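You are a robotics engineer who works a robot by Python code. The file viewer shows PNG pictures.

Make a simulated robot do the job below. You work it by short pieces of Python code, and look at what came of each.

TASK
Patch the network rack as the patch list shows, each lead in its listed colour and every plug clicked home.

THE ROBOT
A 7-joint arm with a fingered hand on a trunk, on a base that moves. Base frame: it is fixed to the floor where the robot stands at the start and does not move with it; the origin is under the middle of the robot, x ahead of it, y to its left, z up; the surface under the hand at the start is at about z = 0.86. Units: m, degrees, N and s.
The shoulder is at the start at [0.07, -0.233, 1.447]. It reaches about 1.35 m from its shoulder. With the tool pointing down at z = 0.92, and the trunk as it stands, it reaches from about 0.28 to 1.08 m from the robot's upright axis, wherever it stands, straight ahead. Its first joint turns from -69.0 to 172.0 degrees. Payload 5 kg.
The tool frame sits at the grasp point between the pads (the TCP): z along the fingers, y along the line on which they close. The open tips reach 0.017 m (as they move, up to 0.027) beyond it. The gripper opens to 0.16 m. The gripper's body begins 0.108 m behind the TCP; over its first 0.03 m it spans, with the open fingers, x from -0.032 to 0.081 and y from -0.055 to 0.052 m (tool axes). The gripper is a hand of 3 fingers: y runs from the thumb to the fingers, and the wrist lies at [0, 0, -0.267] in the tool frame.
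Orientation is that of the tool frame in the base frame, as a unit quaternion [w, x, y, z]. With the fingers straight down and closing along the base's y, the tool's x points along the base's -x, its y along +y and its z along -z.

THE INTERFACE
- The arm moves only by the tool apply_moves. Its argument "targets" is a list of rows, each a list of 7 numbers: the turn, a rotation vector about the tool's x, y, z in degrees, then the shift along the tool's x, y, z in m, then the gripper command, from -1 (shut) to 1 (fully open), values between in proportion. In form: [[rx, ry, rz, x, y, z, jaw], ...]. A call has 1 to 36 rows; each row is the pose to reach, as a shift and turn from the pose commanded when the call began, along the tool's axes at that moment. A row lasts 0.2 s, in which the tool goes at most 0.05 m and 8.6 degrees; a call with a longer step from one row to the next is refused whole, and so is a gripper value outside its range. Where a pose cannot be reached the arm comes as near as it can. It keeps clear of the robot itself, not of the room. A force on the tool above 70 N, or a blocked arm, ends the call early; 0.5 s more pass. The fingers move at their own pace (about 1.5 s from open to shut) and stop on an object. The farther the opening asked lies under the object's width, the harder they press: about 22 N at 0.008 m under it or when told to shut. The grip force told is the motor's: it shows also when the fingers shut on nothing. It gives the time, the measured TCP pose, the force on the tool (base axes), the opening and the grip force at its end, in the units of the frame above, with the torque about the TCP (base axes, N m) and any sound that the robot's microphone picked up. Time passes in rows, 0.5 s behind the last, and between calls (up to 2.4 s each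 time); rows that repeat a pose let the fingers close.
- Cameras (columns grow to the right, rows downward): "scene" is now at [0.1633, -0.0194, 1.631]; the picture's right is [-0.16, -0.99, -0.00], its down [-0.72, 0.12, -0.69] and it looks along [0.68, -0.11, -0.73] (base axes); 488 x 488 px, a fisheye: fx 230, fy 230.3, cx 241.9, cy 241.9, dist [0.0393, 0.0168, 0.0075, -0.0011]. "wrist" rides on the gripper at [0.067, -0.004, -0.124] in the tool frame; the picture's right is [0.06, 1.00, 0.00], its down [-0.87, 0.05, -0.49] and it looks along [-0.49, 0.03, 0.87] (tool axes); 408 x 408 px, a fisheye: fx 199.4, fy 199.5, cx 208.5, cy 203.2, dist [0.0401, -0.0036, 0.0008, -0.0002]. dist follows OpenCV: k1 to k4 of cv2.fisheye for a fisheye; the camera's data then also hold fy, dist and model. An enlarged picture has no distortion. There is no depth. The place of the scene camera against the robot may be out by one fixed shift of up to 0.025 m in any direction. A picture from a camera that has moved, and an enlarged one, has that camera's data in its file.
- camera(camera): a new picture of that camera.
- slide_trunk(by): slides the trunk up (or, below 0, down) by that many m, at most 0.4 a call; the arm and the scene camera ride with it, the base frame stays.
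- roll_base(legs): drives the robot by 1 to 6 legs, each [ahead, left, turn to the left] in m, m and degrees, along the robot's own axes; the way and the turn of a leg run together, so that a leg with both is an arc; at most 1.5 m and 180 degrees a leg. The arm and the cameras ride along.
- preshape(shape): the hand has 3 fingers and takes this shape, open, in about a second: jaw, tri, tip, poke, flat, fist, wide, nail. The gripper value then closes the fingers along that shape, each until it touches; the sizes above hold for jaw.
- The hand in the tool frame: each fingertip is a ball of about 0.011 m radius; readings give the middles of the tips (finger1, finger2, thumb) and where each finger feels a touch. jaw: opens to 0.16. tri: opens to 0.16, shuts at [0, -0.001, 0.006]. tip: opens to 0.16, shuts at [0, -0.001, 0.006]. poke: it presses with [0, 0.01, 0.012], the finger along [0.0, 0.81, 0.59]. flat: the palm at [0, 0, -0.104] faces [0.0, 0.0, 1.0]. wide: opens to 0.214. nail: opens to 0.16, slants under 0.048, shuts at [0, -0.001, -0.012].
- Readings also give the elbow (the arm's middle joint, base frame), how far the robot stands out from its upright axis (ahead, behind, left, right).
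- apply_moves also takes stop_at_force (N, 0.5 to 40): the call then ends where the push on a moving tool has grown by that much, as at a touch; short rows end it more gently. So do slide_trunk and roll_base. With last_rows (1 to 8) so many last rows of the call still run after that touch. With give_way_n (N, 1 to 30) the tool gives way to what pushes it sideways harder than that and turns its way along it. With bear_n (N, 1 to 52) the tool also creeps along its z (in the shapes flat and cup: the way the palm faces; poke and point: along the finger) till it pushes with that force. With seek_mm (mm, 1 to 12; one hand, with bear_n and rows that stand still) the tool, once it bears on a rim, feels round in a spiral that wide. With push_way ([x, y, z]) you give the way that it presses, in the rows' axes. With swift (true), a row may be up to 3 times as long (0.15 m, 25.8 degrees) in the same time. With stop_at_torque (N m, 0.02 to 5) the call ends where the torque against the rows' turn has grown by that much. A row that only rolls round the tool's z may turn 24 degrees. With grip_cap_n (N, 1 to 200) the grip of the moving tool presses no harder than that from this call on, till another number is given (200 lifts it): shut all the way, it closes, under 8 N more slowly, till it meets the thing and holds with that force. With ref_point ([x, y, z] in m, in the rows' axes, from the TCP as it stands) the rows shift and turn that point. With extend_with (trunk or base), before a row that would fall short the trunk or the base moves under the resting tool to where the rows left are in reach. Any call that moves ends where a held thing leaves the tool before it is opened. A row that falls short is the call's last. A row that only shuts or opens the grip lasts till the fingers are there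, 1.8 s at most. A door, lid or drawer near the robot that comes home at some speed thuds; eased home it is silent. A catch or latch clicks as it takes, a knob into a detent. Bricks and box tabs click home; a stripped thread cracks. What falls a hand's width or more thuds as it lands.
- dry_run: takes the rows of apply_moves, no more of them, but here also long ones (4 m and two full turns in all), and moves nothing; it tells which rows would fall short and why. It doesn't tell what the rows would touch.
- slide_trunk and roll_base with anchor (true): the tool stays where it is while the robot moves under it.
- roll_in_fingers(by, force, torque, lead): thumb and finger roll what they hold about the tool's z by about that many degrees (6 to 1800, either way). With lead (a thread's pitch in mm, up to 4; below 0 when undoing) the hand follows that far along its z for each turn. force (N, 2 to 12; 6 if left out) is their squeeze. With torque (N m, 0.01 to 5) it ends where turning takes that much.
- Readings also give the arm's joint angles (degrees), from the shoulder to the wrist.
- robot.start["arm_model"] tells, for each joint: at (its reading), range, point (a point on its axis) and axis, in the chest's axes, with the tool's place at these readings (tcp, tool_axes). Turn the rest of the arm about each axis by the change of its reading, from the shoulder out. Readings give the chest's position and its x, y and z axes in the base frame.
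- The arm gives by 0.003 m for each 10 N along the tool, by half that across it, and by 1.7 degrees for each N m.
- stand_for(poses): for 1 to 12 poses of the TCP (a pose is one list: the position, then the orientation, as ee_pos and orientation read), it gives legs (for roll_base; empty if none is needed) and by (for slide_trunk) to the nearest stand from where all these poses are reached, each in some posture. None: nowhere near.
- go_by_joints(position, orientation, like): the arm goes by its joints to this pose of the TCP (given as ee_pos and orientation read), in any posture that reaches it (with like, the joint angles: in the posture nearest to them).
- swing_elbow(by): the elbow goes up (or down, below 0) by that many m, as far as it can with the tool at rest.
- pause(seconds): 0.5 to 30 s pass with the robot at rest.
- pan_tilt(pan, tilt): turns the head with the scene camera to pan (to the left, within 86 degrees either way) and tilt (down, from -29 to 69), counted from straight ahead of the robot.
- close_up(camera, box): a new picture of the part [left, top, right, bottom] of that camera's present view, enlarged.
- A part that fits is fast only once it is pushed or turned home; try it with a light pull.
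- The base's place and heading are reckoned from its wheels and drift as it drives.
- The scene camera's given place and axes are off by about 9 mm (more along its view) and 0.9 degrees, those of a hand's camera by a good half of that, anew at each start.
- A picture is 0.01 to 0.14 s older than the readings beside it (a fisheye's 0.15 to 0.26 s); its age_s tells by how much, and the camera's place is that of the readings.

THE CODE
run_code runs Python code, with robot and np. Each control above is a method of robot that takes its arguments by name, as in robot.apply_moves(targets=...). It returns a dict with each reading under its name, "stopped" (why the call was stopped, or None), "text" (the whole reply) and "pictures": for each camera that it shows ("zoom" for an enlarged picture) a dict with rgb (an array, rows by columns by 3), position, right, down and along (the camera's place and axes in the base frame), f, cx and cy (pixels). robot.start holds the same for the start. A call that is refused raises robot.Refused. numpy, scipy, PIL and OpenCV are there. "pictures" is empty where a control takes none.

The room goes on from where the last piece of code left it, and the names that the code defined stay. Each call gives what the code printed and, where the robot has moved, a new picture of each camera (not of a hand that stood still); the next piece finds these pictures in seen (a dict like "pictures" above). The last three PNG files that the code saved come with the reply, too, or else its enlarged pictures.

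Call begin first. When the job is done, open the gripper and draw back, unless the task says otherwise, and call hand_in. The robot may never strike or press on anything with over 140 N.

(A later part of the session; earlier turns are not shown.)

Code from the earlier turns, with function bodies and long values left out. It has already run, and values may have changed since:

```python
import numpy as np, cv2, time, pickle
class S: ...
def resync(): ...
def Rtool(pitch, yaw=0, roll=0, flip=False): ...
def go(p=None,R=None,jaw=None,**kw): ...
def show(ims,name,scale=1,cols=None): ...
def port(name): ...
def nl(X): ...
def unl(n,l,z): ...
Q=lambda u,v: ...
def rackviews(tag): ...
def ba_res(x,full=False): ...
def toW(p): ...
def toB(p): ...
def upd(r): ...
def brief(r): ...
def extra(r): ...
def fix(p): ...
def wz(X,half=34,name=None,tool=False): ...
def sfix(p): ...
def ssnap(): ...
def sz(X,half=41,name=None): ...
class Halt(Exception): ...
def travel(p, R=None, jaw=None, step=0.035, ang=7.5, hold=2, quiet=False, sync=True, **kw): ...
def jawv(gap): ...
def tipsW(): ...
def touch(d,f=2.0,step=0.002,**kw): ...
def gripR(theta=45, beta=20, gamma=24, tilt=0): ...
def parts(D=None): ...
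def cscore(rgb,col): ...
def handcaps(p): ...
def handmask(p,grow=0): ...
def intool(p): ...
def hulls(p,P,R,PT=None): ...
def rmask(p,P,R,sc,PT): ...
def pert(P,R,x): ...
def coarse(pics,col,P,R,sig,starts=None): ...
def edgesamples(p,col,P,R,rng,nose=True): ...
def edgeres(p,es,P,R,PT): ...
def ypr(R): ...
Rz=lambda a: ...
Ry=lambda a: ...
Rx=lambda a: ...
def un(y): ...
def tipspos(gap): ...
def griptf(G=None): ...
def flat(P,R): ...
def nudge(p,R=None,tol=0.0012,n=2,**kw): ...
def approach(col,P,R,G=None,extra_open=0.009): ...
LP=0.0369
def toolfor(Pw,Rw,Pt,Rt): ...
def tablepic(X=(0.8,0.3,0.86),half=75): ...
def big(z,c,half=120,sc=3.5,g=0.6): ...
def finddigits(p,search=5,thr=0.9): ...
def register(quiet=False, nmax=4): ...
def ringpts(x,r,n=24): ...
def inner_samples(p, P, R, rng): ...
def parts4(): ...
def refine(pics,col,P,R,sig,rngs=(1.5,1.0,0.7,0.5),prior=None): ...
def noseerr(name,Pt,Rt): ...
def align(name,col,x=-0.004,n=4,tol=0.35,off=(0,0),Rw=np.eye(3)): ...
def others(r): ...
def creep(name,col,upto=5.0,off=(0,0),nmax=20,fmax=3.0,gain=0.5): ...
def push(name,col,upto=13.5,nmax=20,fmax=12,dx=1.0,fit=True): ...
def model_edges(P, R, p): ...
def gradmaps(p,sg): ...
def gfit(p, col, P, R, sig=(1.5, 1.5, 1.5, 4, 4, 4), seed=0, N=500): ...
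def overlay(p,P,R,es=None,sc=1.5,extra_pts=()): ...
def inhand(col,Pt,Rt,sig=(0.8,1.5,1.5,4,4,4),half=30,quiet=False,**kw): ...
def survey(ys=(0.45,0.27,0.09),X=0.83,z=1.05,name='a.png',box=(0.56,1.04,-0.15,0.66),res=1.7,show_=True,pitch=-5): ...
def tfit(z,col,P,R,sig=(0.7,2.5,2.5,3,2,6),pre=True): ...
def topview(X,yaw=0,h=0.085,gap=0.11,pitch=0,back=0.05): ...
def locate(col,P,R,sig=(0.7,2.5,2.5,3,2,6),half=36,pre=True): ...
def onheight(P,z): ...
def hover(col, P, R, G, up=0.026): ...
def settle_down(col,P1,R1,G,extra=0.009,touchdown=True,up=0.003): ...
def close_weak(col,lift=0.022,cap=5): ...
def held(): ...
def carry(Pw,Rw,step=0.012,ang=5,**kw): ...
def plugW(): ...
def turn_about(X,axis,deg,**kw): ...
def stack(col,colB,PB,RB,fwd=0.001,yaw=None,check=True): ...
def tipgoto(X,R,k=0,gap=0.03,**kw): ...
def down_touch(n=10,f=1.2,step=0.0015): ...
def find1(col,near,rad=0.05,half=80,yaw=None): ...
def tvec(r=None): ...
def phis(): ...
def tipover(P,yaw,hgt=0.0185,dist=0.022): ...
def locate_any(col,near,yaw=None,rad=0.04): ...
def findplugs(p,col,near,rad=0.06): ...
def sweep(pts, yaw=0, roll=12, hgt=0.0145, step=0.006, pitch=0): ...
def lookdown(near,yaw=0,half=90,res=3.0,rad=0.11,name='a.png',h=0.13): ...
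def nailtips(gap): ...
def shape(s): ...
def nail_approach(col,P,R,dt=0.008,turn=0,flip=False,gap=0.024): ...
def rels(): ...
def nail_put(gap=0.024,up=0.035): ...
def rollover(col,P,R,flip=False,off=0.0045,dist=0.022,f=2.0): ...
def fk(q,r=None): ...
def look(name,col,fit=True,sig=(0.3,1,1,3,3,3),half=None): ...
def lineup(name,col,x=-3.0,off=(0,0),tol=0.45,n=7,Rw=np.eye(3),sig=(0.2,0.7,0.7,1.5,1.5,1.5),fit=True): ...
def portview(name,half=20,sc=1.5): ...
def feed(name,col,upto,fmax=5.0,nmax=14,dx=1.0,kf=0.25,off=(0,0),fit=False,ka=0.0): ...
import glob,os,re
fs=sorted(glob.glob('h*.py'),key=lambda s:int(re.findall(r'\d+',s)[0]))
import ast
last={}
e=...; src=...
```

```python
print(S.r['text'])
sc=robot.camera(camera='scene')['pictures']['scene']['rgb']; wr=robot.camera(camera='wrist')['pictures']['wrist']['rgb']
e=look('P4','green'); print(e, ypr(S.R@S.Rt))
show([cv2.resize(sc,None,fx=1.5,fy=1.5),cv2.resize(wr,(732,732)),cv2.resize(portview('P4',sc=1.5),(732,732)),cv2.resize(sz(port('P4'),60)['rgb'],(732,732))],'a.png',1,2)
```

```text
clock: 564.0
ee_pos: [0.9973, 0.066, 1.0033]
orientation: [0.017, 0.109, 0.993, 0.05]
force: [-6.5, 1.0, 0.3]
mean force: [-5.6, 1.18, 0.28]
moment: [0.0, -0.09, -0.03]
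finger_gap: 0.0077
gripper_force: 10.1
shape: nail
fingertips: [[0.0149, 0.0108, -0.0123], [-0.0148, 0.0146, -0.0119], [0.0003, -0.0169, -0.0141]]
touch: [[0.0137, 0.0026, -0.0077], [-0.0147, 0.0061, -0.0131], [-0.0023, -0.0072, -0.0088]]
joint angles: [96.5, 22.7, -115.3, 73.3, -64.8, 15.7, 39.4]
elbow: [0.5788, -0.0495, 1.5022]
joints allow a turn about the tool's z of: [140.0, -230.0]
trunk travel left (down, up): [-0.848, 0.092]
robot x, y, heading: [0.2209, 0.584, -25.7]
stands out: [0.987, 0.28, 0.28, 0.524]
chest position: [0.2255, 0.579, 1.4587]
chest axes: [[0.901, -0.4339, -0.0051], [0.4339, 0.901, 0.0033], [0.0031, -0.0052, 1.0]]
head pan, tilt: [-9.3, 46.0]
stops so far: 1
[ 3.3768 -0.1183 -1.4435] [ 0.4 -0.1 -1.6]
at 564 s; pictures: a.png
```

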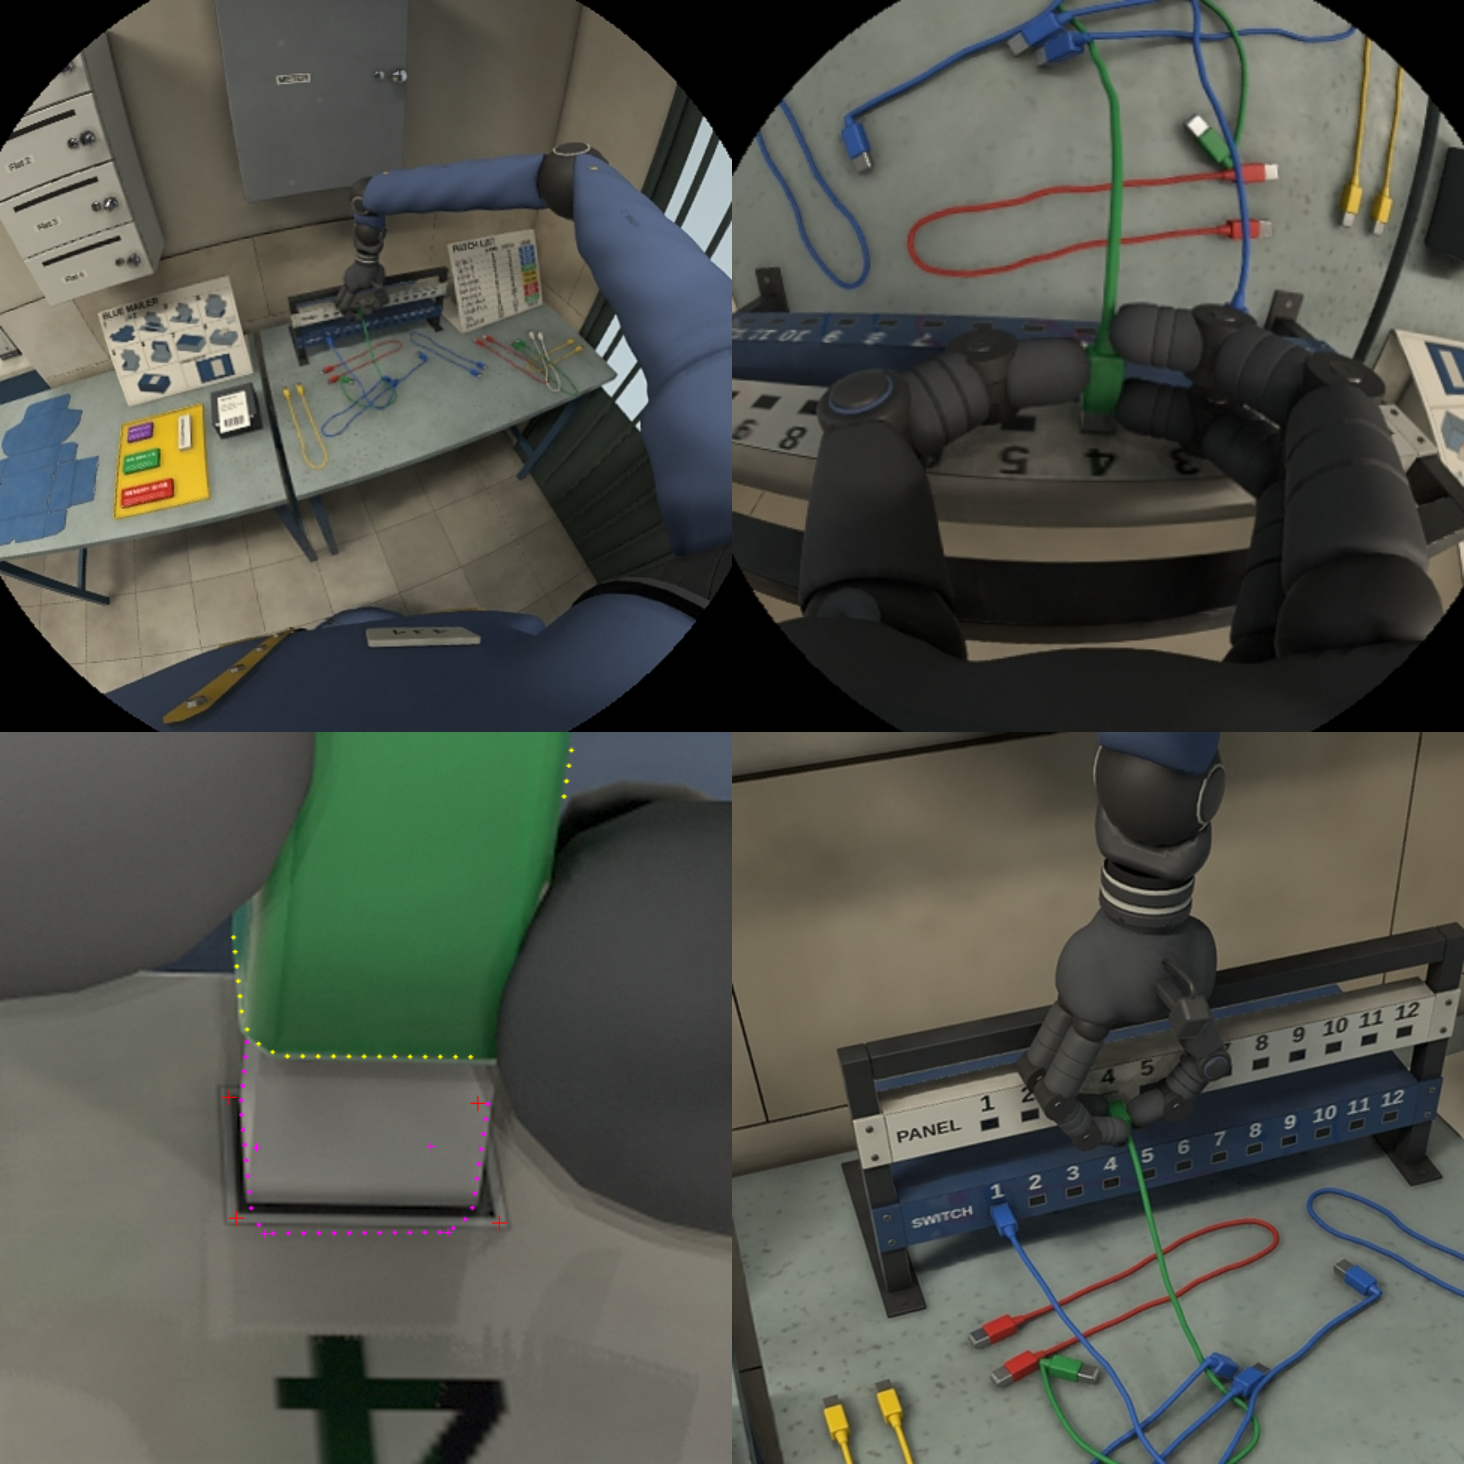

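```python
for i in range(5):
    r=go(S.cp+[-0.0008,0,0],hold=2,quiet=True); e=look('P4','green')
    print(np.round(e,1),ypr(S.R@S.Rt),'F',np.round(S.F,1),rels(),others(r))
    if S.F[0]>0.8: break
show([portview('P4',sc=1.3)],'a.png')
```

```text
[ 3.4 -0.1 -1.5] [ 0.4 -0.  -1.9] F [-5.3 -0.  -0.5] [[-1.4, -8.2, 4.3], [0.1, -8.4, -1.2], [-3.1, 8.8, 4.3]] []
[ 3.4 -0.1 -1.4] [ 0.2 -0.  -1.7] F [-3.  -0.5  0.1] [[-0.9, -8.0, 3.8], [-0.3, -8.3, -2.0], [-3.5, 9.5, 4.3]] []
[ 3.3 -0.1 -1.4] [ 1.1  0.5 -1.7] F [-1.9  1.  -0.8] [[-1.2, -7.8, 4.7], [-0.4, -8.4, -1.6], [-2.8, 9.9, 2.7]] []
[ 2.9 -0.2 -1.3] [ 1.6  1.  -1.3] F [ 1.1  0.7 -1. ] [[-0.3, -8.0, 4.4], [-0.3, -8.7, -0.9], [-2.3, 9.6, 2.9]] []
at 567 s; pictures: scene, wrist, a.png
```

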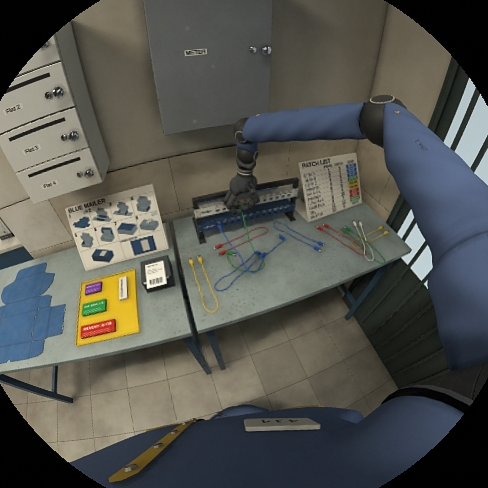

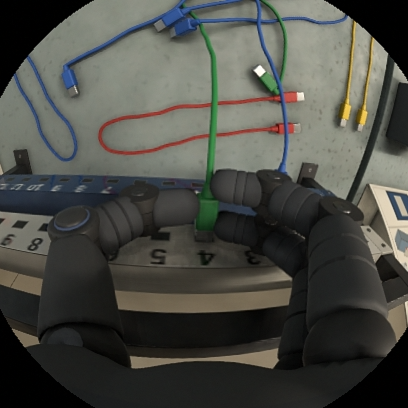

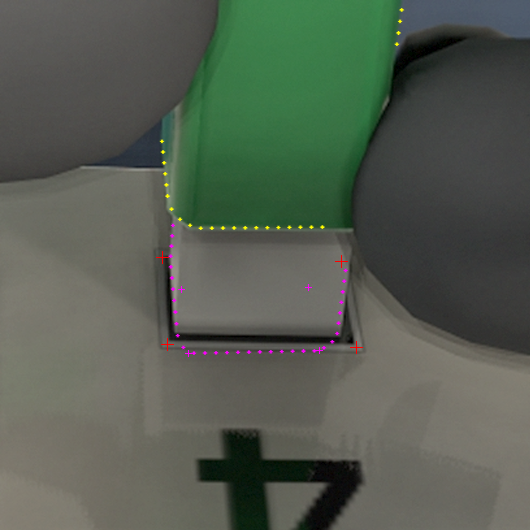

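```python
for dx in [-0.6,-0.6,0.8,0.8,0.8,0.8,0.8,0.8]:
    r=go(S.cp+[dx/1000,0,0],hold=3,quiet=True); e=look('P4','green')
    print(dx,np.round(e,1),ypr(S.R@S.Rt),'F',np.round(S.F,1),'f2 gap %.1f'%((1.0-tipsW()[1][0])*1000-11),rels()[1],others(r))
    if S.F[0]<-7: break
show([portview('P4',sc=1.3)],'a.png')
```

```text
-0.6 [ 1.9 -0.1 -1.1] [ 1.6  0.9 -1.5] F [ 0.5  1.1 -1. ] f2 gap 4.0 [-0.4, -7.1, -1.1] []
-0.6 [ 1.1 -0.4 -0.9] [ 0.7 -1.1 -0.8] F [-0.3  0.4  0.1] f2 gap 4.5 [-0.8, -8.8, -0.5] []
0.8 [ 1.2 -0.4 -0. ] [ 0.4 -2.5 -0. ] F [-1.6 -0.  -0.6] f2 gap 4.4 [-0.1, -8.0, -1.2] []
0.8 [ 1.9 -0.3 -0.9] [ 0.7 -1.  -0.8] F [-2.7  0.8 -0.6] f2 gap 3.6 [-0.4, -8.6, -0.4] []
0.8 [ 2.6 -0.1 -1.6] [ 0.2  0.2 -1.4] F [-3.1 -0.2 -1.3] f2 gap 2.6 [-0.7, -7.6, -0.5] []
0.8 [ 3.3 -0.  -2.6] [ 0.1  1.7 -0.6] F [-3.6  0.  -0.7] f2 gap 2.0 [0.8, -8.8, -1.0] []
0.8 [ 3.9  0.1 -3.3] [-0.6  3.1  0.9] F [-4.2 -0.8 -0.5] f2 gap 1.0 [1.4, -8.8, 0.1] []
0.8 [ 4.2 -0.  -2.6] [-1.2  1.7 -0. ] F [-2.7 -1.1 -0.3] f2 gap 0.5 [1.1, -8.4, -0.3] []
at 574 s; pictures: scene, wrist, a.png
```

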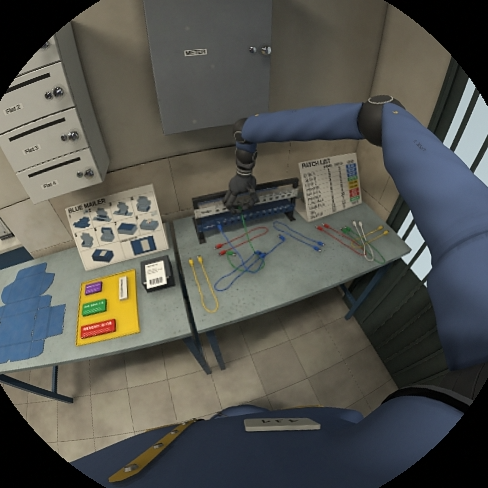

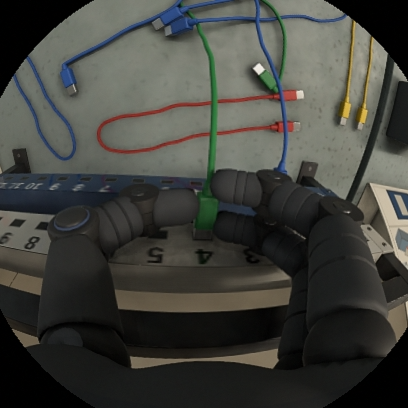

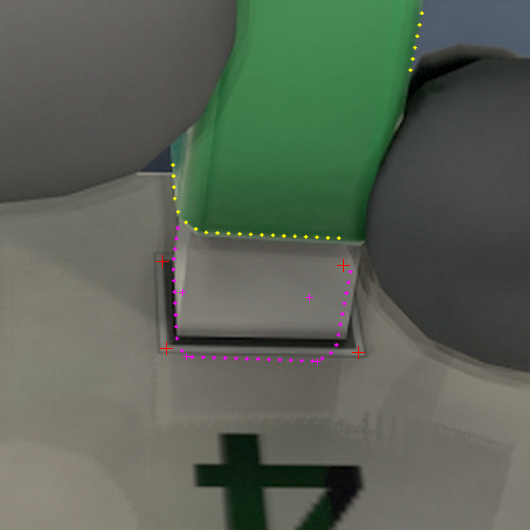

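```python
for dx in [0.8,0.8]:
    r=go(S.cp+[dx/1000,-0.0002,0],hold=3,quiet=True); e=look('P4','green')
    print(dx,np.round(e,1),ypr(S.R@S.Rt),'F',np.round(S.F,1),'f2 gap %.1f'%((1.0-tipsW()[1][0])*1000-11),rels()[1],others(r))
for i in range(4):
    if S.F[0]>-1.5: break
    r=go(S.cp+[-0.0007,0,0],hold=2,quiet=True); e=look('P4','green')
    print(np.round(e,1),ypr(S.R@S.Rt),'F',np.round(S.F,1))
a=portview('P4',sc=1.2); Pw,Rw=plugW()
r=go(jaw=jawv(0.022),hold=4); register(quiet=True)
S.Pt,S.Rt,im,z=inhand('green',S.R.T@(Pw-S.p),S.R.T@Rw,half=40,sig=(0.5,2,2,4,4,4)); print(noseerr('P4',S.Pt,S.Rt))
show([a,portview('P4',sc=1.2),im],'a.png')
```

```text
0.8 [ 4.6 -0.1 -1. ] [-1.5 -1.5  0.2] F [-3.7  0.  -0.7] f2 gap -0.3 [2.0, -8.3, -0.9] []
0.8 [ 5.1 -0.2 -1.1] [-1.5 -1.4  1.1] F [-2.9 -0.3 -0.4] f2 gap -0.8 [2.2, -8.2, -0.3] []
[ 5.1 -0.2 -0.5] [-1.2 -1.4  1.7] F [-1.6  0.8 -0.5]
[ 4.8 -0.2 -0.5] [-0.2 -1.1  0.8] F [ 1.1  1.4 -0.3]
p=[0.9746 0.3266 1.0044] F=[0.4 0.4 0. ] M=[0.   0.03 0.02] gap=0.0215 g=0.0 elbY=0.10 stop=None []
plug W [0.967  0.3256 1.0123] ypr [ 0.5  2.8 -0.5] q 0.09 n 198 
 tips in plug [[-9.1, 22.3, 4.8], [21.2, 21.9, 7.7], [8.9, -22.0, 2.5]]
[ 3.8705 -0.6718 -3.4531]
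at 580 s; pictures: scene, wrist, a.png
```

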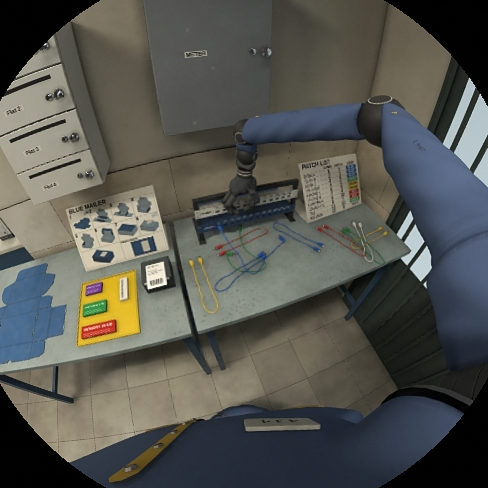

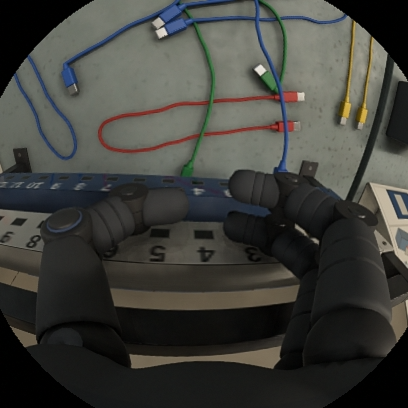

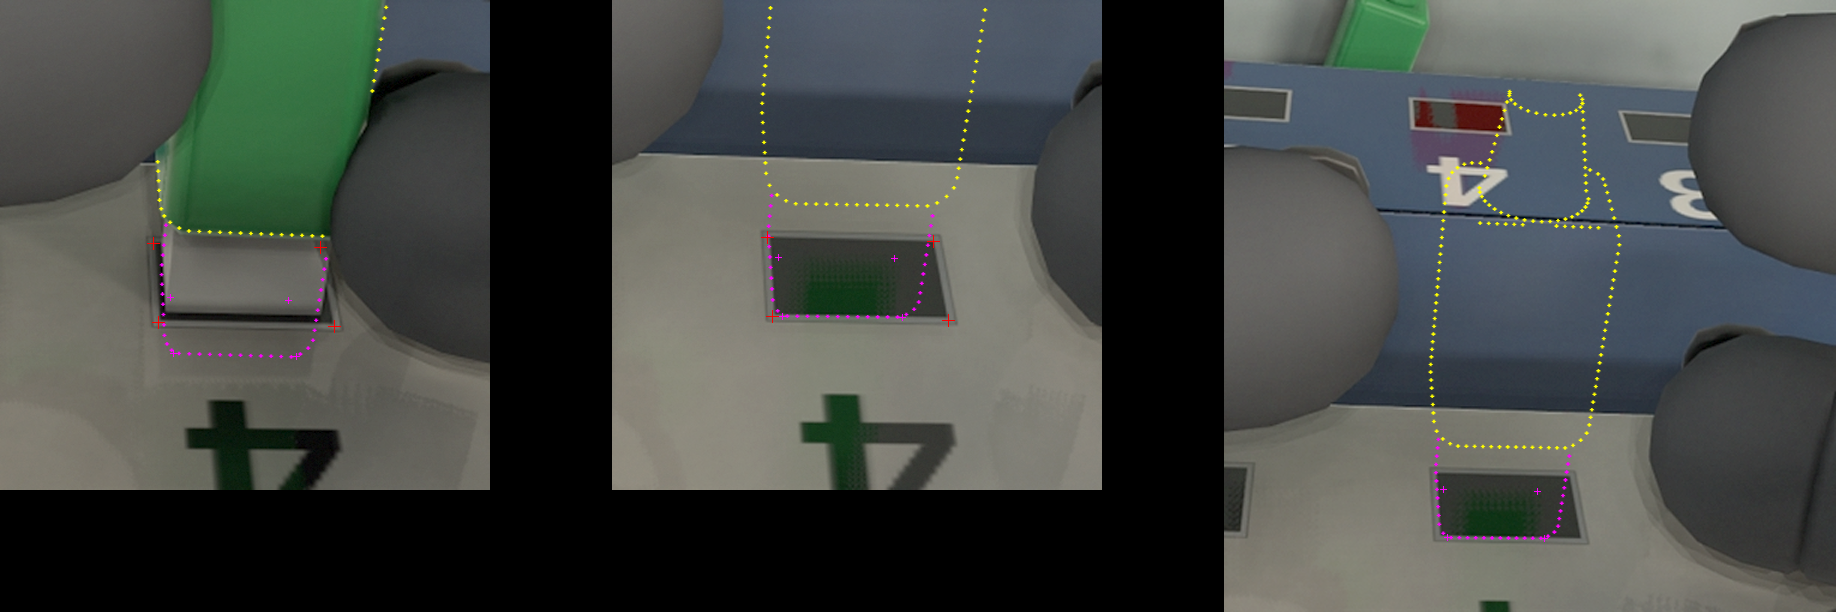

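```python
resync(); go(S.cp+[-0.03,0,0.01],step=0.01,quiet=True); travel([0.88,0.33,1.05],quiet=True); shape('tip')
im=survey(ys=(0.47,0.29,0.11),res=2.0)
```

```text
at 589 s; pictures: scene, wrist, a.png
```

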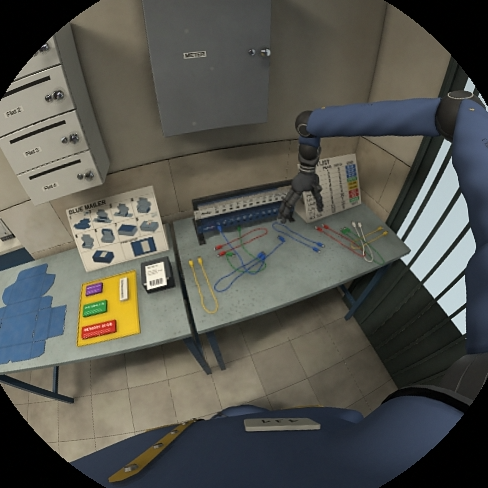

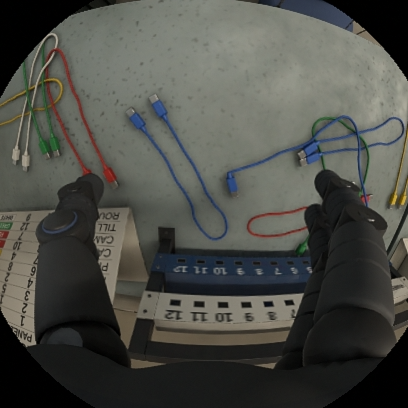

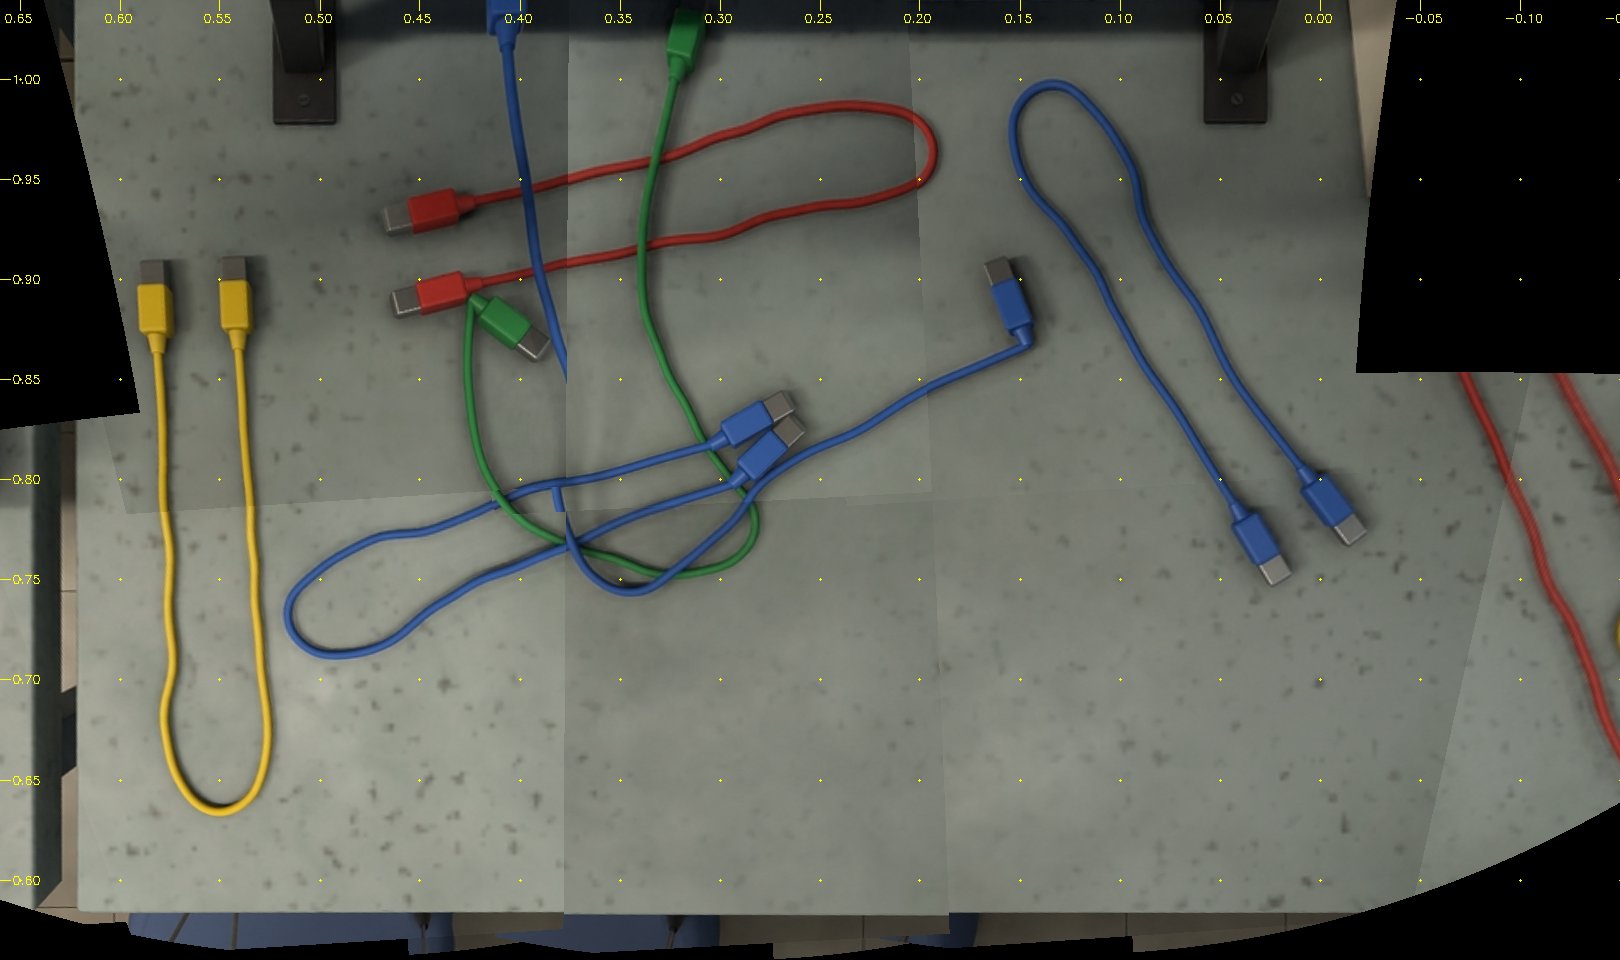

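```python
src='''
def npick(col,near,yaw,dt=0.0055,turn=4,lift=0.02,look_=True,PR=None):
    ims=[]
    if PR is None:
        shape('tip'); topview(near,yaw); P,R,im=locate_any(col,near,yaw); ims.append(im)
    else: P,R=PR
    if abs(ypr(R)[2])>50: print('on its side'); S.PR=(P,R); return ims
    ims+=nail_approach(col,P,R,dt=dt,turn=turn)
    r=go(jaw=-1,hold=3,grip_cap_n=10,quiet=True); print(' shut',brief(r),rels())
    r=go(S.cp+[0,0,lift],step=0.007,hold=2,quiet=True); print(' lifted',brief(r),rels())
    Rt=S.R.T@Rz(ypr(S.R@S.Rt)[0]); S.Pt,S.Rt,im,z=inhand(col,S.Pt,Rt,sig=(0.7,2,2,4,4,4),half=40); ims.append(im)
    return ims
'''
open('h35.py','w').write(src); exec(src)
ims=npick('blue',(0.888,0.155),21); show(ims,'a.png',0.8,4)
```

```text
plug [0.8754 0.1513 0.8659] ypr [21.3  0.4  1.6] q 0.70
plug [0.8751 0.1503 0.8669] ypr [20.9 -2.   0.4] q 0.58 n 211
 mend [1.5 0.  0. ] q 0.61
 down True p=[0.8796 0.1519 0.8614] F=[0.5 0.2 2.9] M=[0.04 0.04 0.02] gap=0.0243 g=0.1 elbY=0.02 stop=None [] [14.1 13.9 14.2]
plug W [0.876  0.1491 0.8674] ypr [23.1 -8.6 -1.6] q 0.56 n 208 
 tips in plug [[-10.6, 21.6, 8.9], [18.4, 24.3, 4.4], [6.4, -22.7, 5.3]]
 shut p=[0.8794 0.1514 0.861 ] F=[-0.1  0.6  2.6] M=[0.04 0.02 0.03] gap=0.0082 g=9.3 elbY=0.01 stop=None [[-5.6, -7.2, 9.0], [1.2, -8.0, -1.5], [-0.5, 9.4, 1.8]]
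 lifted p=[0.879  0.1508 0.8793] F=[-0.1  0.4  0.1] M=[ 0.01 -0.02  0.01] gap=0.0076 g=10.3 elbY=0.01 stop=None [[-5.7, -8.0, 10.0], [0.6, -8.1, 0.7], [-1.8, 9.2, 4.5]]
plug W [0.8756 0.1497 0.8856] ypr [20.5 -9.1  0.5] q 0.50 n 125 
 tips in plug [[-10.8, 10.7, 8.6], [17.9, 15.3, 2.8], [6.9, -15.8, 6.2]]
at 603 s; pictures: scene, wrist, a.png
```

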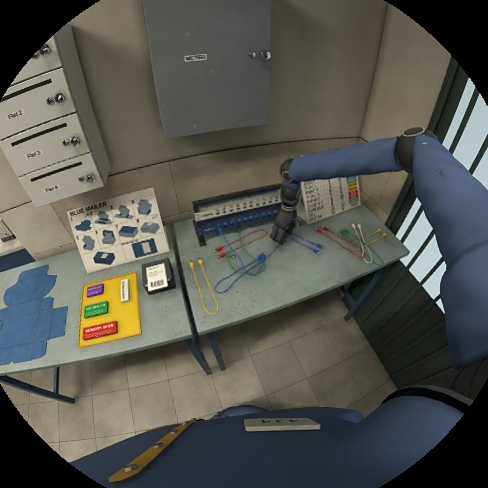

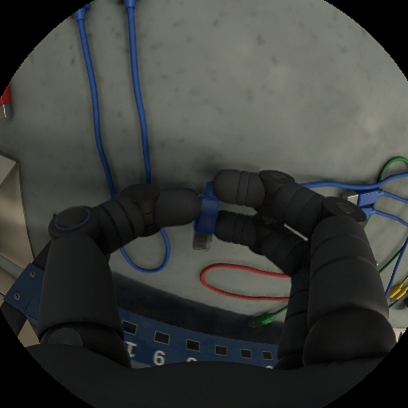

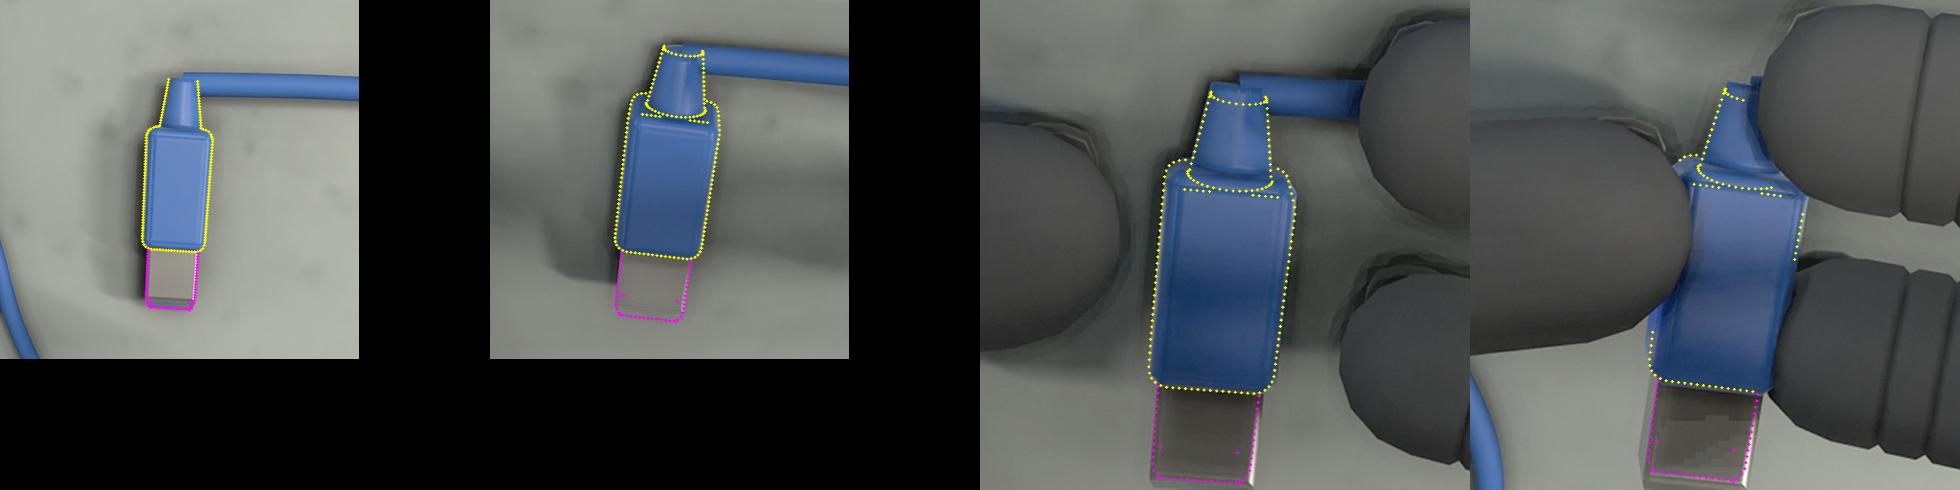

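```python
Pw,Rw=plugW()
travel(S.p+[-0.02,0.02,0.06],step=0.015,quiet=True,hold=0)
travel([0.70,0.24,0.95],Rtool(0,yaw=-40),step=0.02,quiet=True,hold=0)
travel([0.64,0.20,0.90],Rtool(0,yaw=-60),step=0.02,quiet=True)
print(held(),brief(S.r)); nail_put()
travel([0.72,0.28,1.02],Rtool(0),quiet=True); shape('tip'); im=survey(ys=(0.44,0.22),X=0.80,res=2.0,box=(0.56,1.04,0.0,0.66))
```

```text
True p=[0.6407 0.1998 0.8969] F=[ 0.2  0.4 -0.3] M=[-0.04  0.01  0.01] gap=0.0075 g=10.1 elbY=-0.10 stop=None
at 623 s; pictures: scene, wrist, a.png
```

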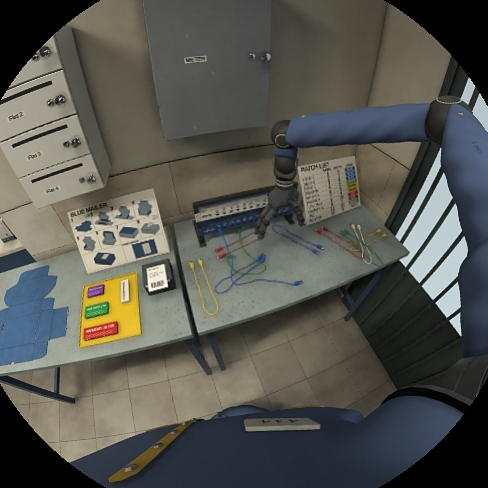

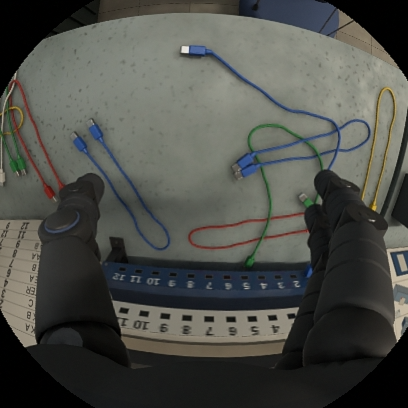

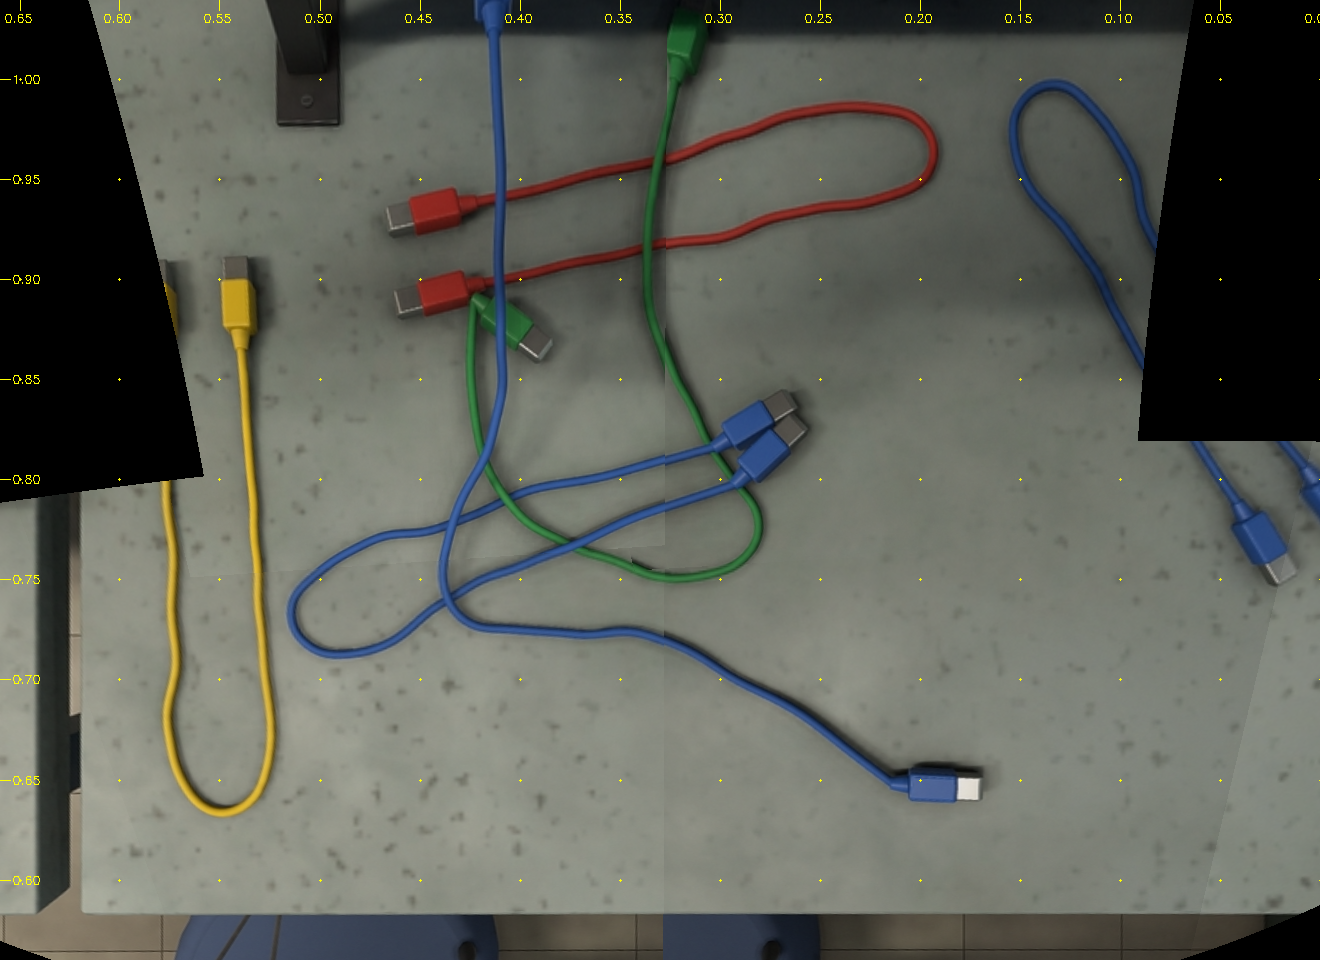

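```python
sweep([(0.872,0.362),(0.868,0.28),(0.862,0.21)],yaw=80)
travel([0.80,0.28,1.02],Rtool(0),quiet=True); im=survey(ys=(0.40,0.22),X=0.83,res=2.0,box=(0.62,1.04,0.0,0.60))
```

```text
sweep: tip [0.87   0.3614 0.8685] True ['touch: [-, -, [0.0009, -0.0978, 0.0158]]']
 end p=[0.7734 0.2251 0.8946] F=[-0.8 -0.   1.1] M=[-0.   -0.1   0.04] gap=0.1584 g=0.1 elbY=0.01 stop=None ['touch: [-, -, [0.0021, -0.0989, 0.0141]]']
at 646 s; pictures: scene, wrist, a.png
```

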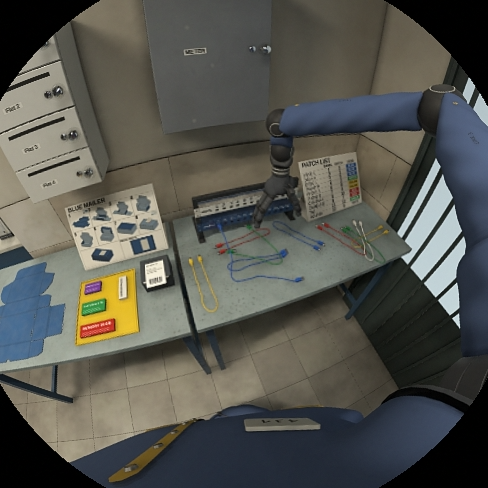

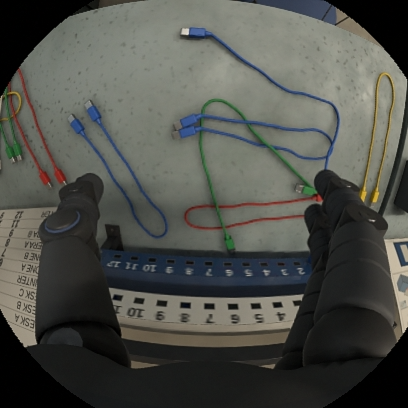

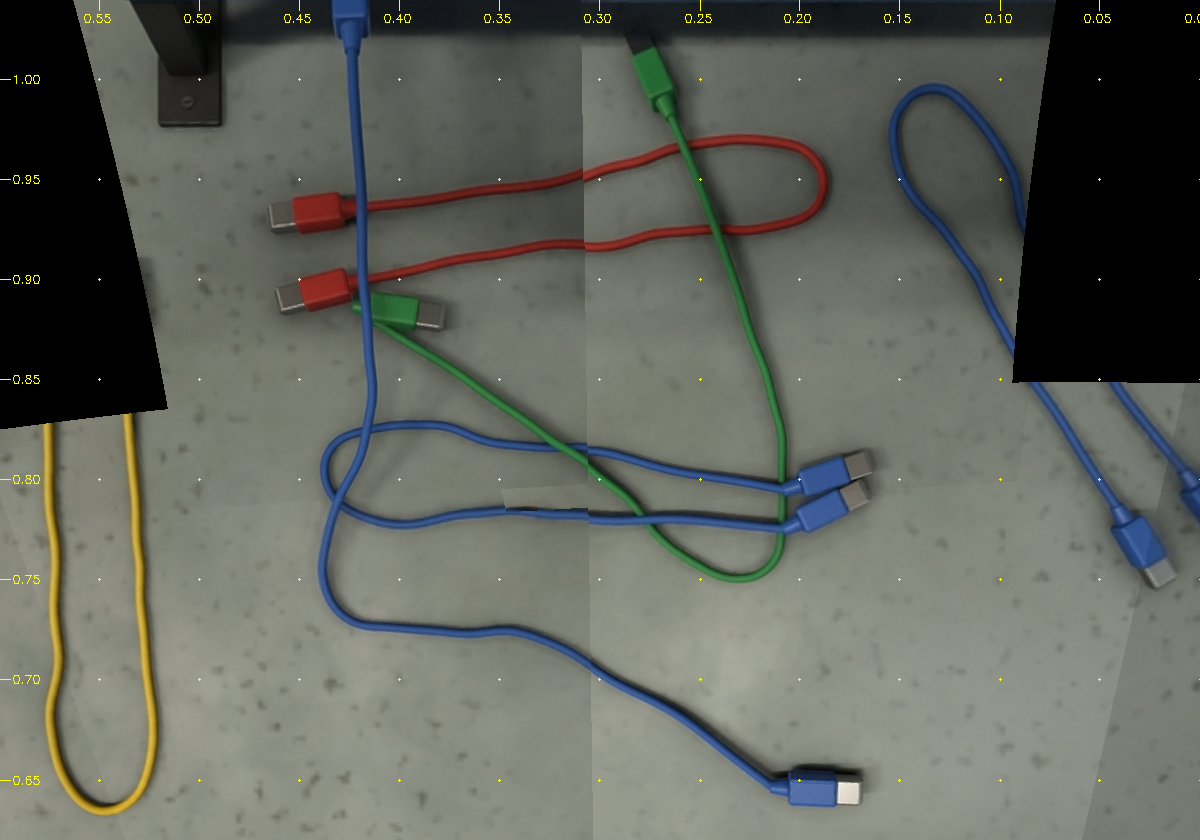

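```python
sweep([(0.766,0.228),(0.70,0.235),(0.672,0.25)],yaw=0)
travel([0.76,0.28,1.02],Rtool(0),quiet=True); im=survey(ys=(0.40,0.22),X=0.83,res=2.0,box=(0.58,1.04,0.0,0.60))
```

```text
sweep: tip [0.7636 0.2242 0.8741] True []
 end p=[0.6712 0.336  0.8964] F=[ 0.9 -0.9  2.4] M=[-0.23 -0.04  0.13] gap=0.1598 g=0.1 elbY=-0.06 stop=None []
at 664 s; pictures: scene, wrist, a.png
```

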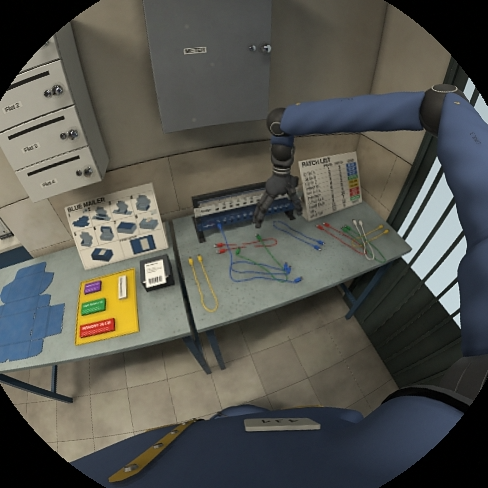

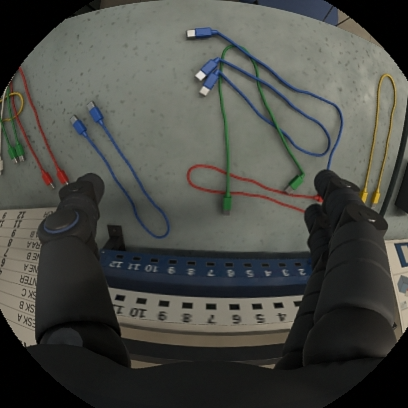

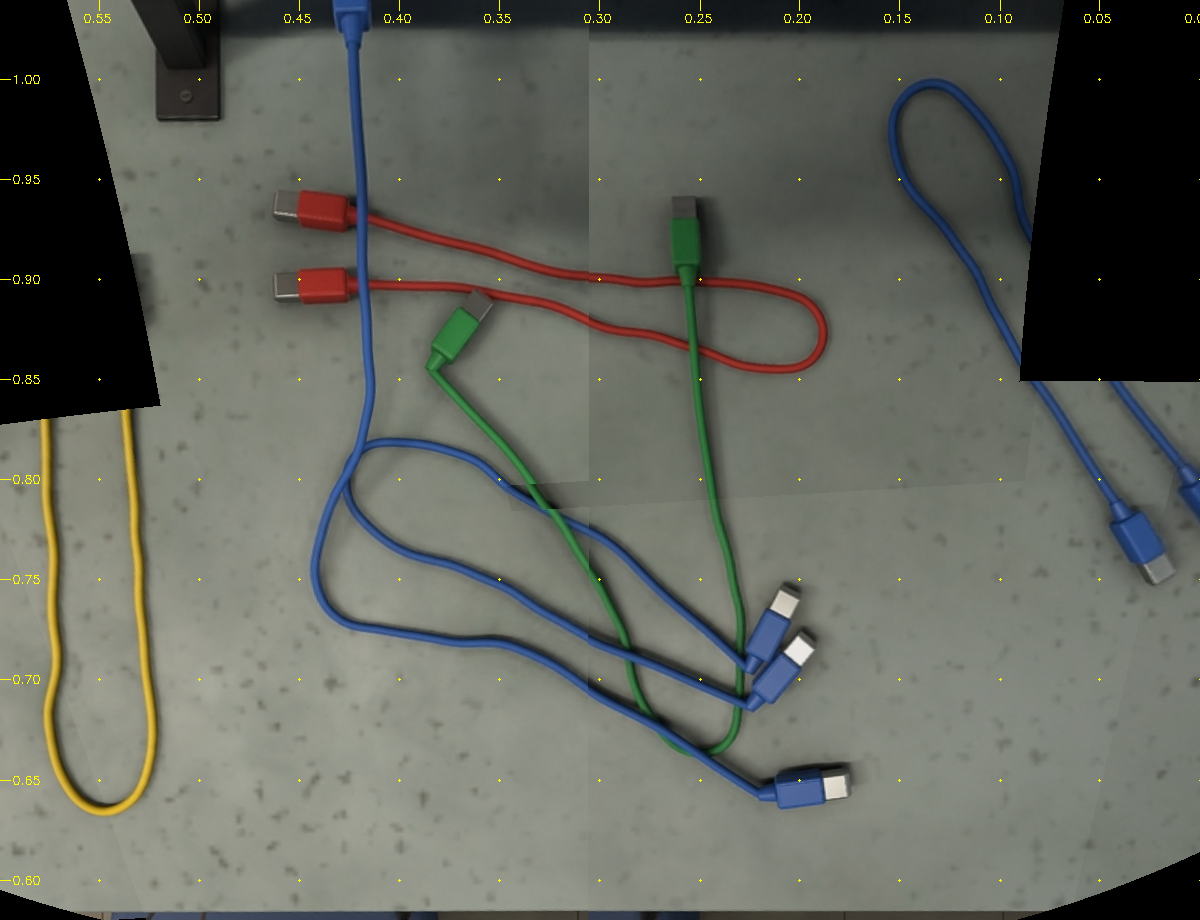

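```python
sweep([(0.848,0.398),(0.835,0.36),(0.825,0.325)],yaw=80)
im=lookdown((0.85,0.31),res=3.5)
```

```text
sweep: tip [0.8502 0.3952 0.8695] True ['touch: [-, -, [-0.0021, -0.1007, 0.0139]]']
 end p=[0.7389 0.3381 0.8941] F=[ 0.5 -0.5  0.2] M=[ 0.02 -0.08  0.03] gap=0.1589 g=0.0 elbY=0.06 stop=None ['touch: [-, -, [0.0001, -0.094, 0.0162]]']
at 682 s; pictures: scene, wrist, a.png
```

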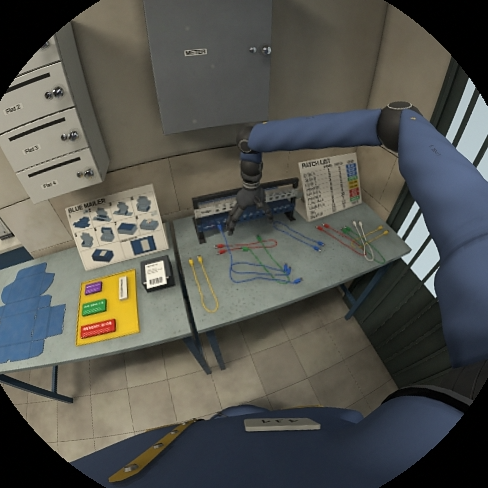

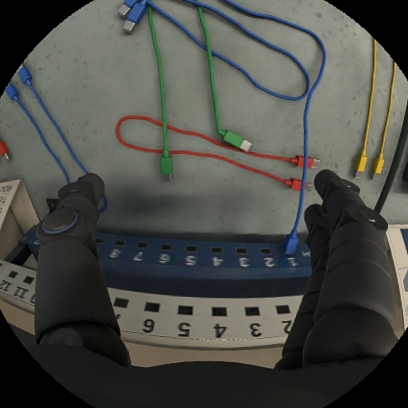

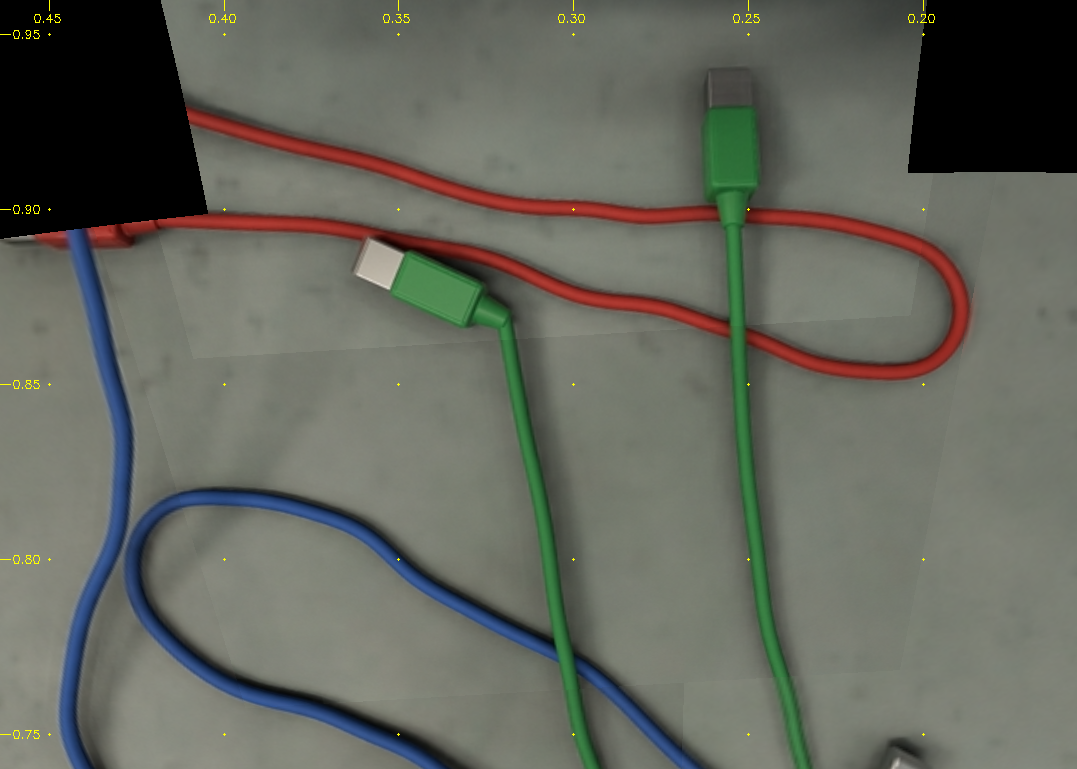

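```python
sweep([(0.878,0.381),(0.912,0.372)],yaw=10)
im=lookdown((0.85,0.31),res=3.5)
```

```text
sweep: tip [0.8786 0.3794 0.87  ] True ['touch: [-, -, [-0.0014, -0.0972, 0.015]]']
 end p=[0.8969 0.4571 0.895 ] F=[0.1 1.1 0.5] M=[-0.14 -0.01 -0.02] gap=0.1591 g=0.0 elbY=0.12 stop=None ['touch: [-, -, [-0.0009, -0.0978, 0.0153]]']
at 695 s; pictures: scene, wrist, a.png
```

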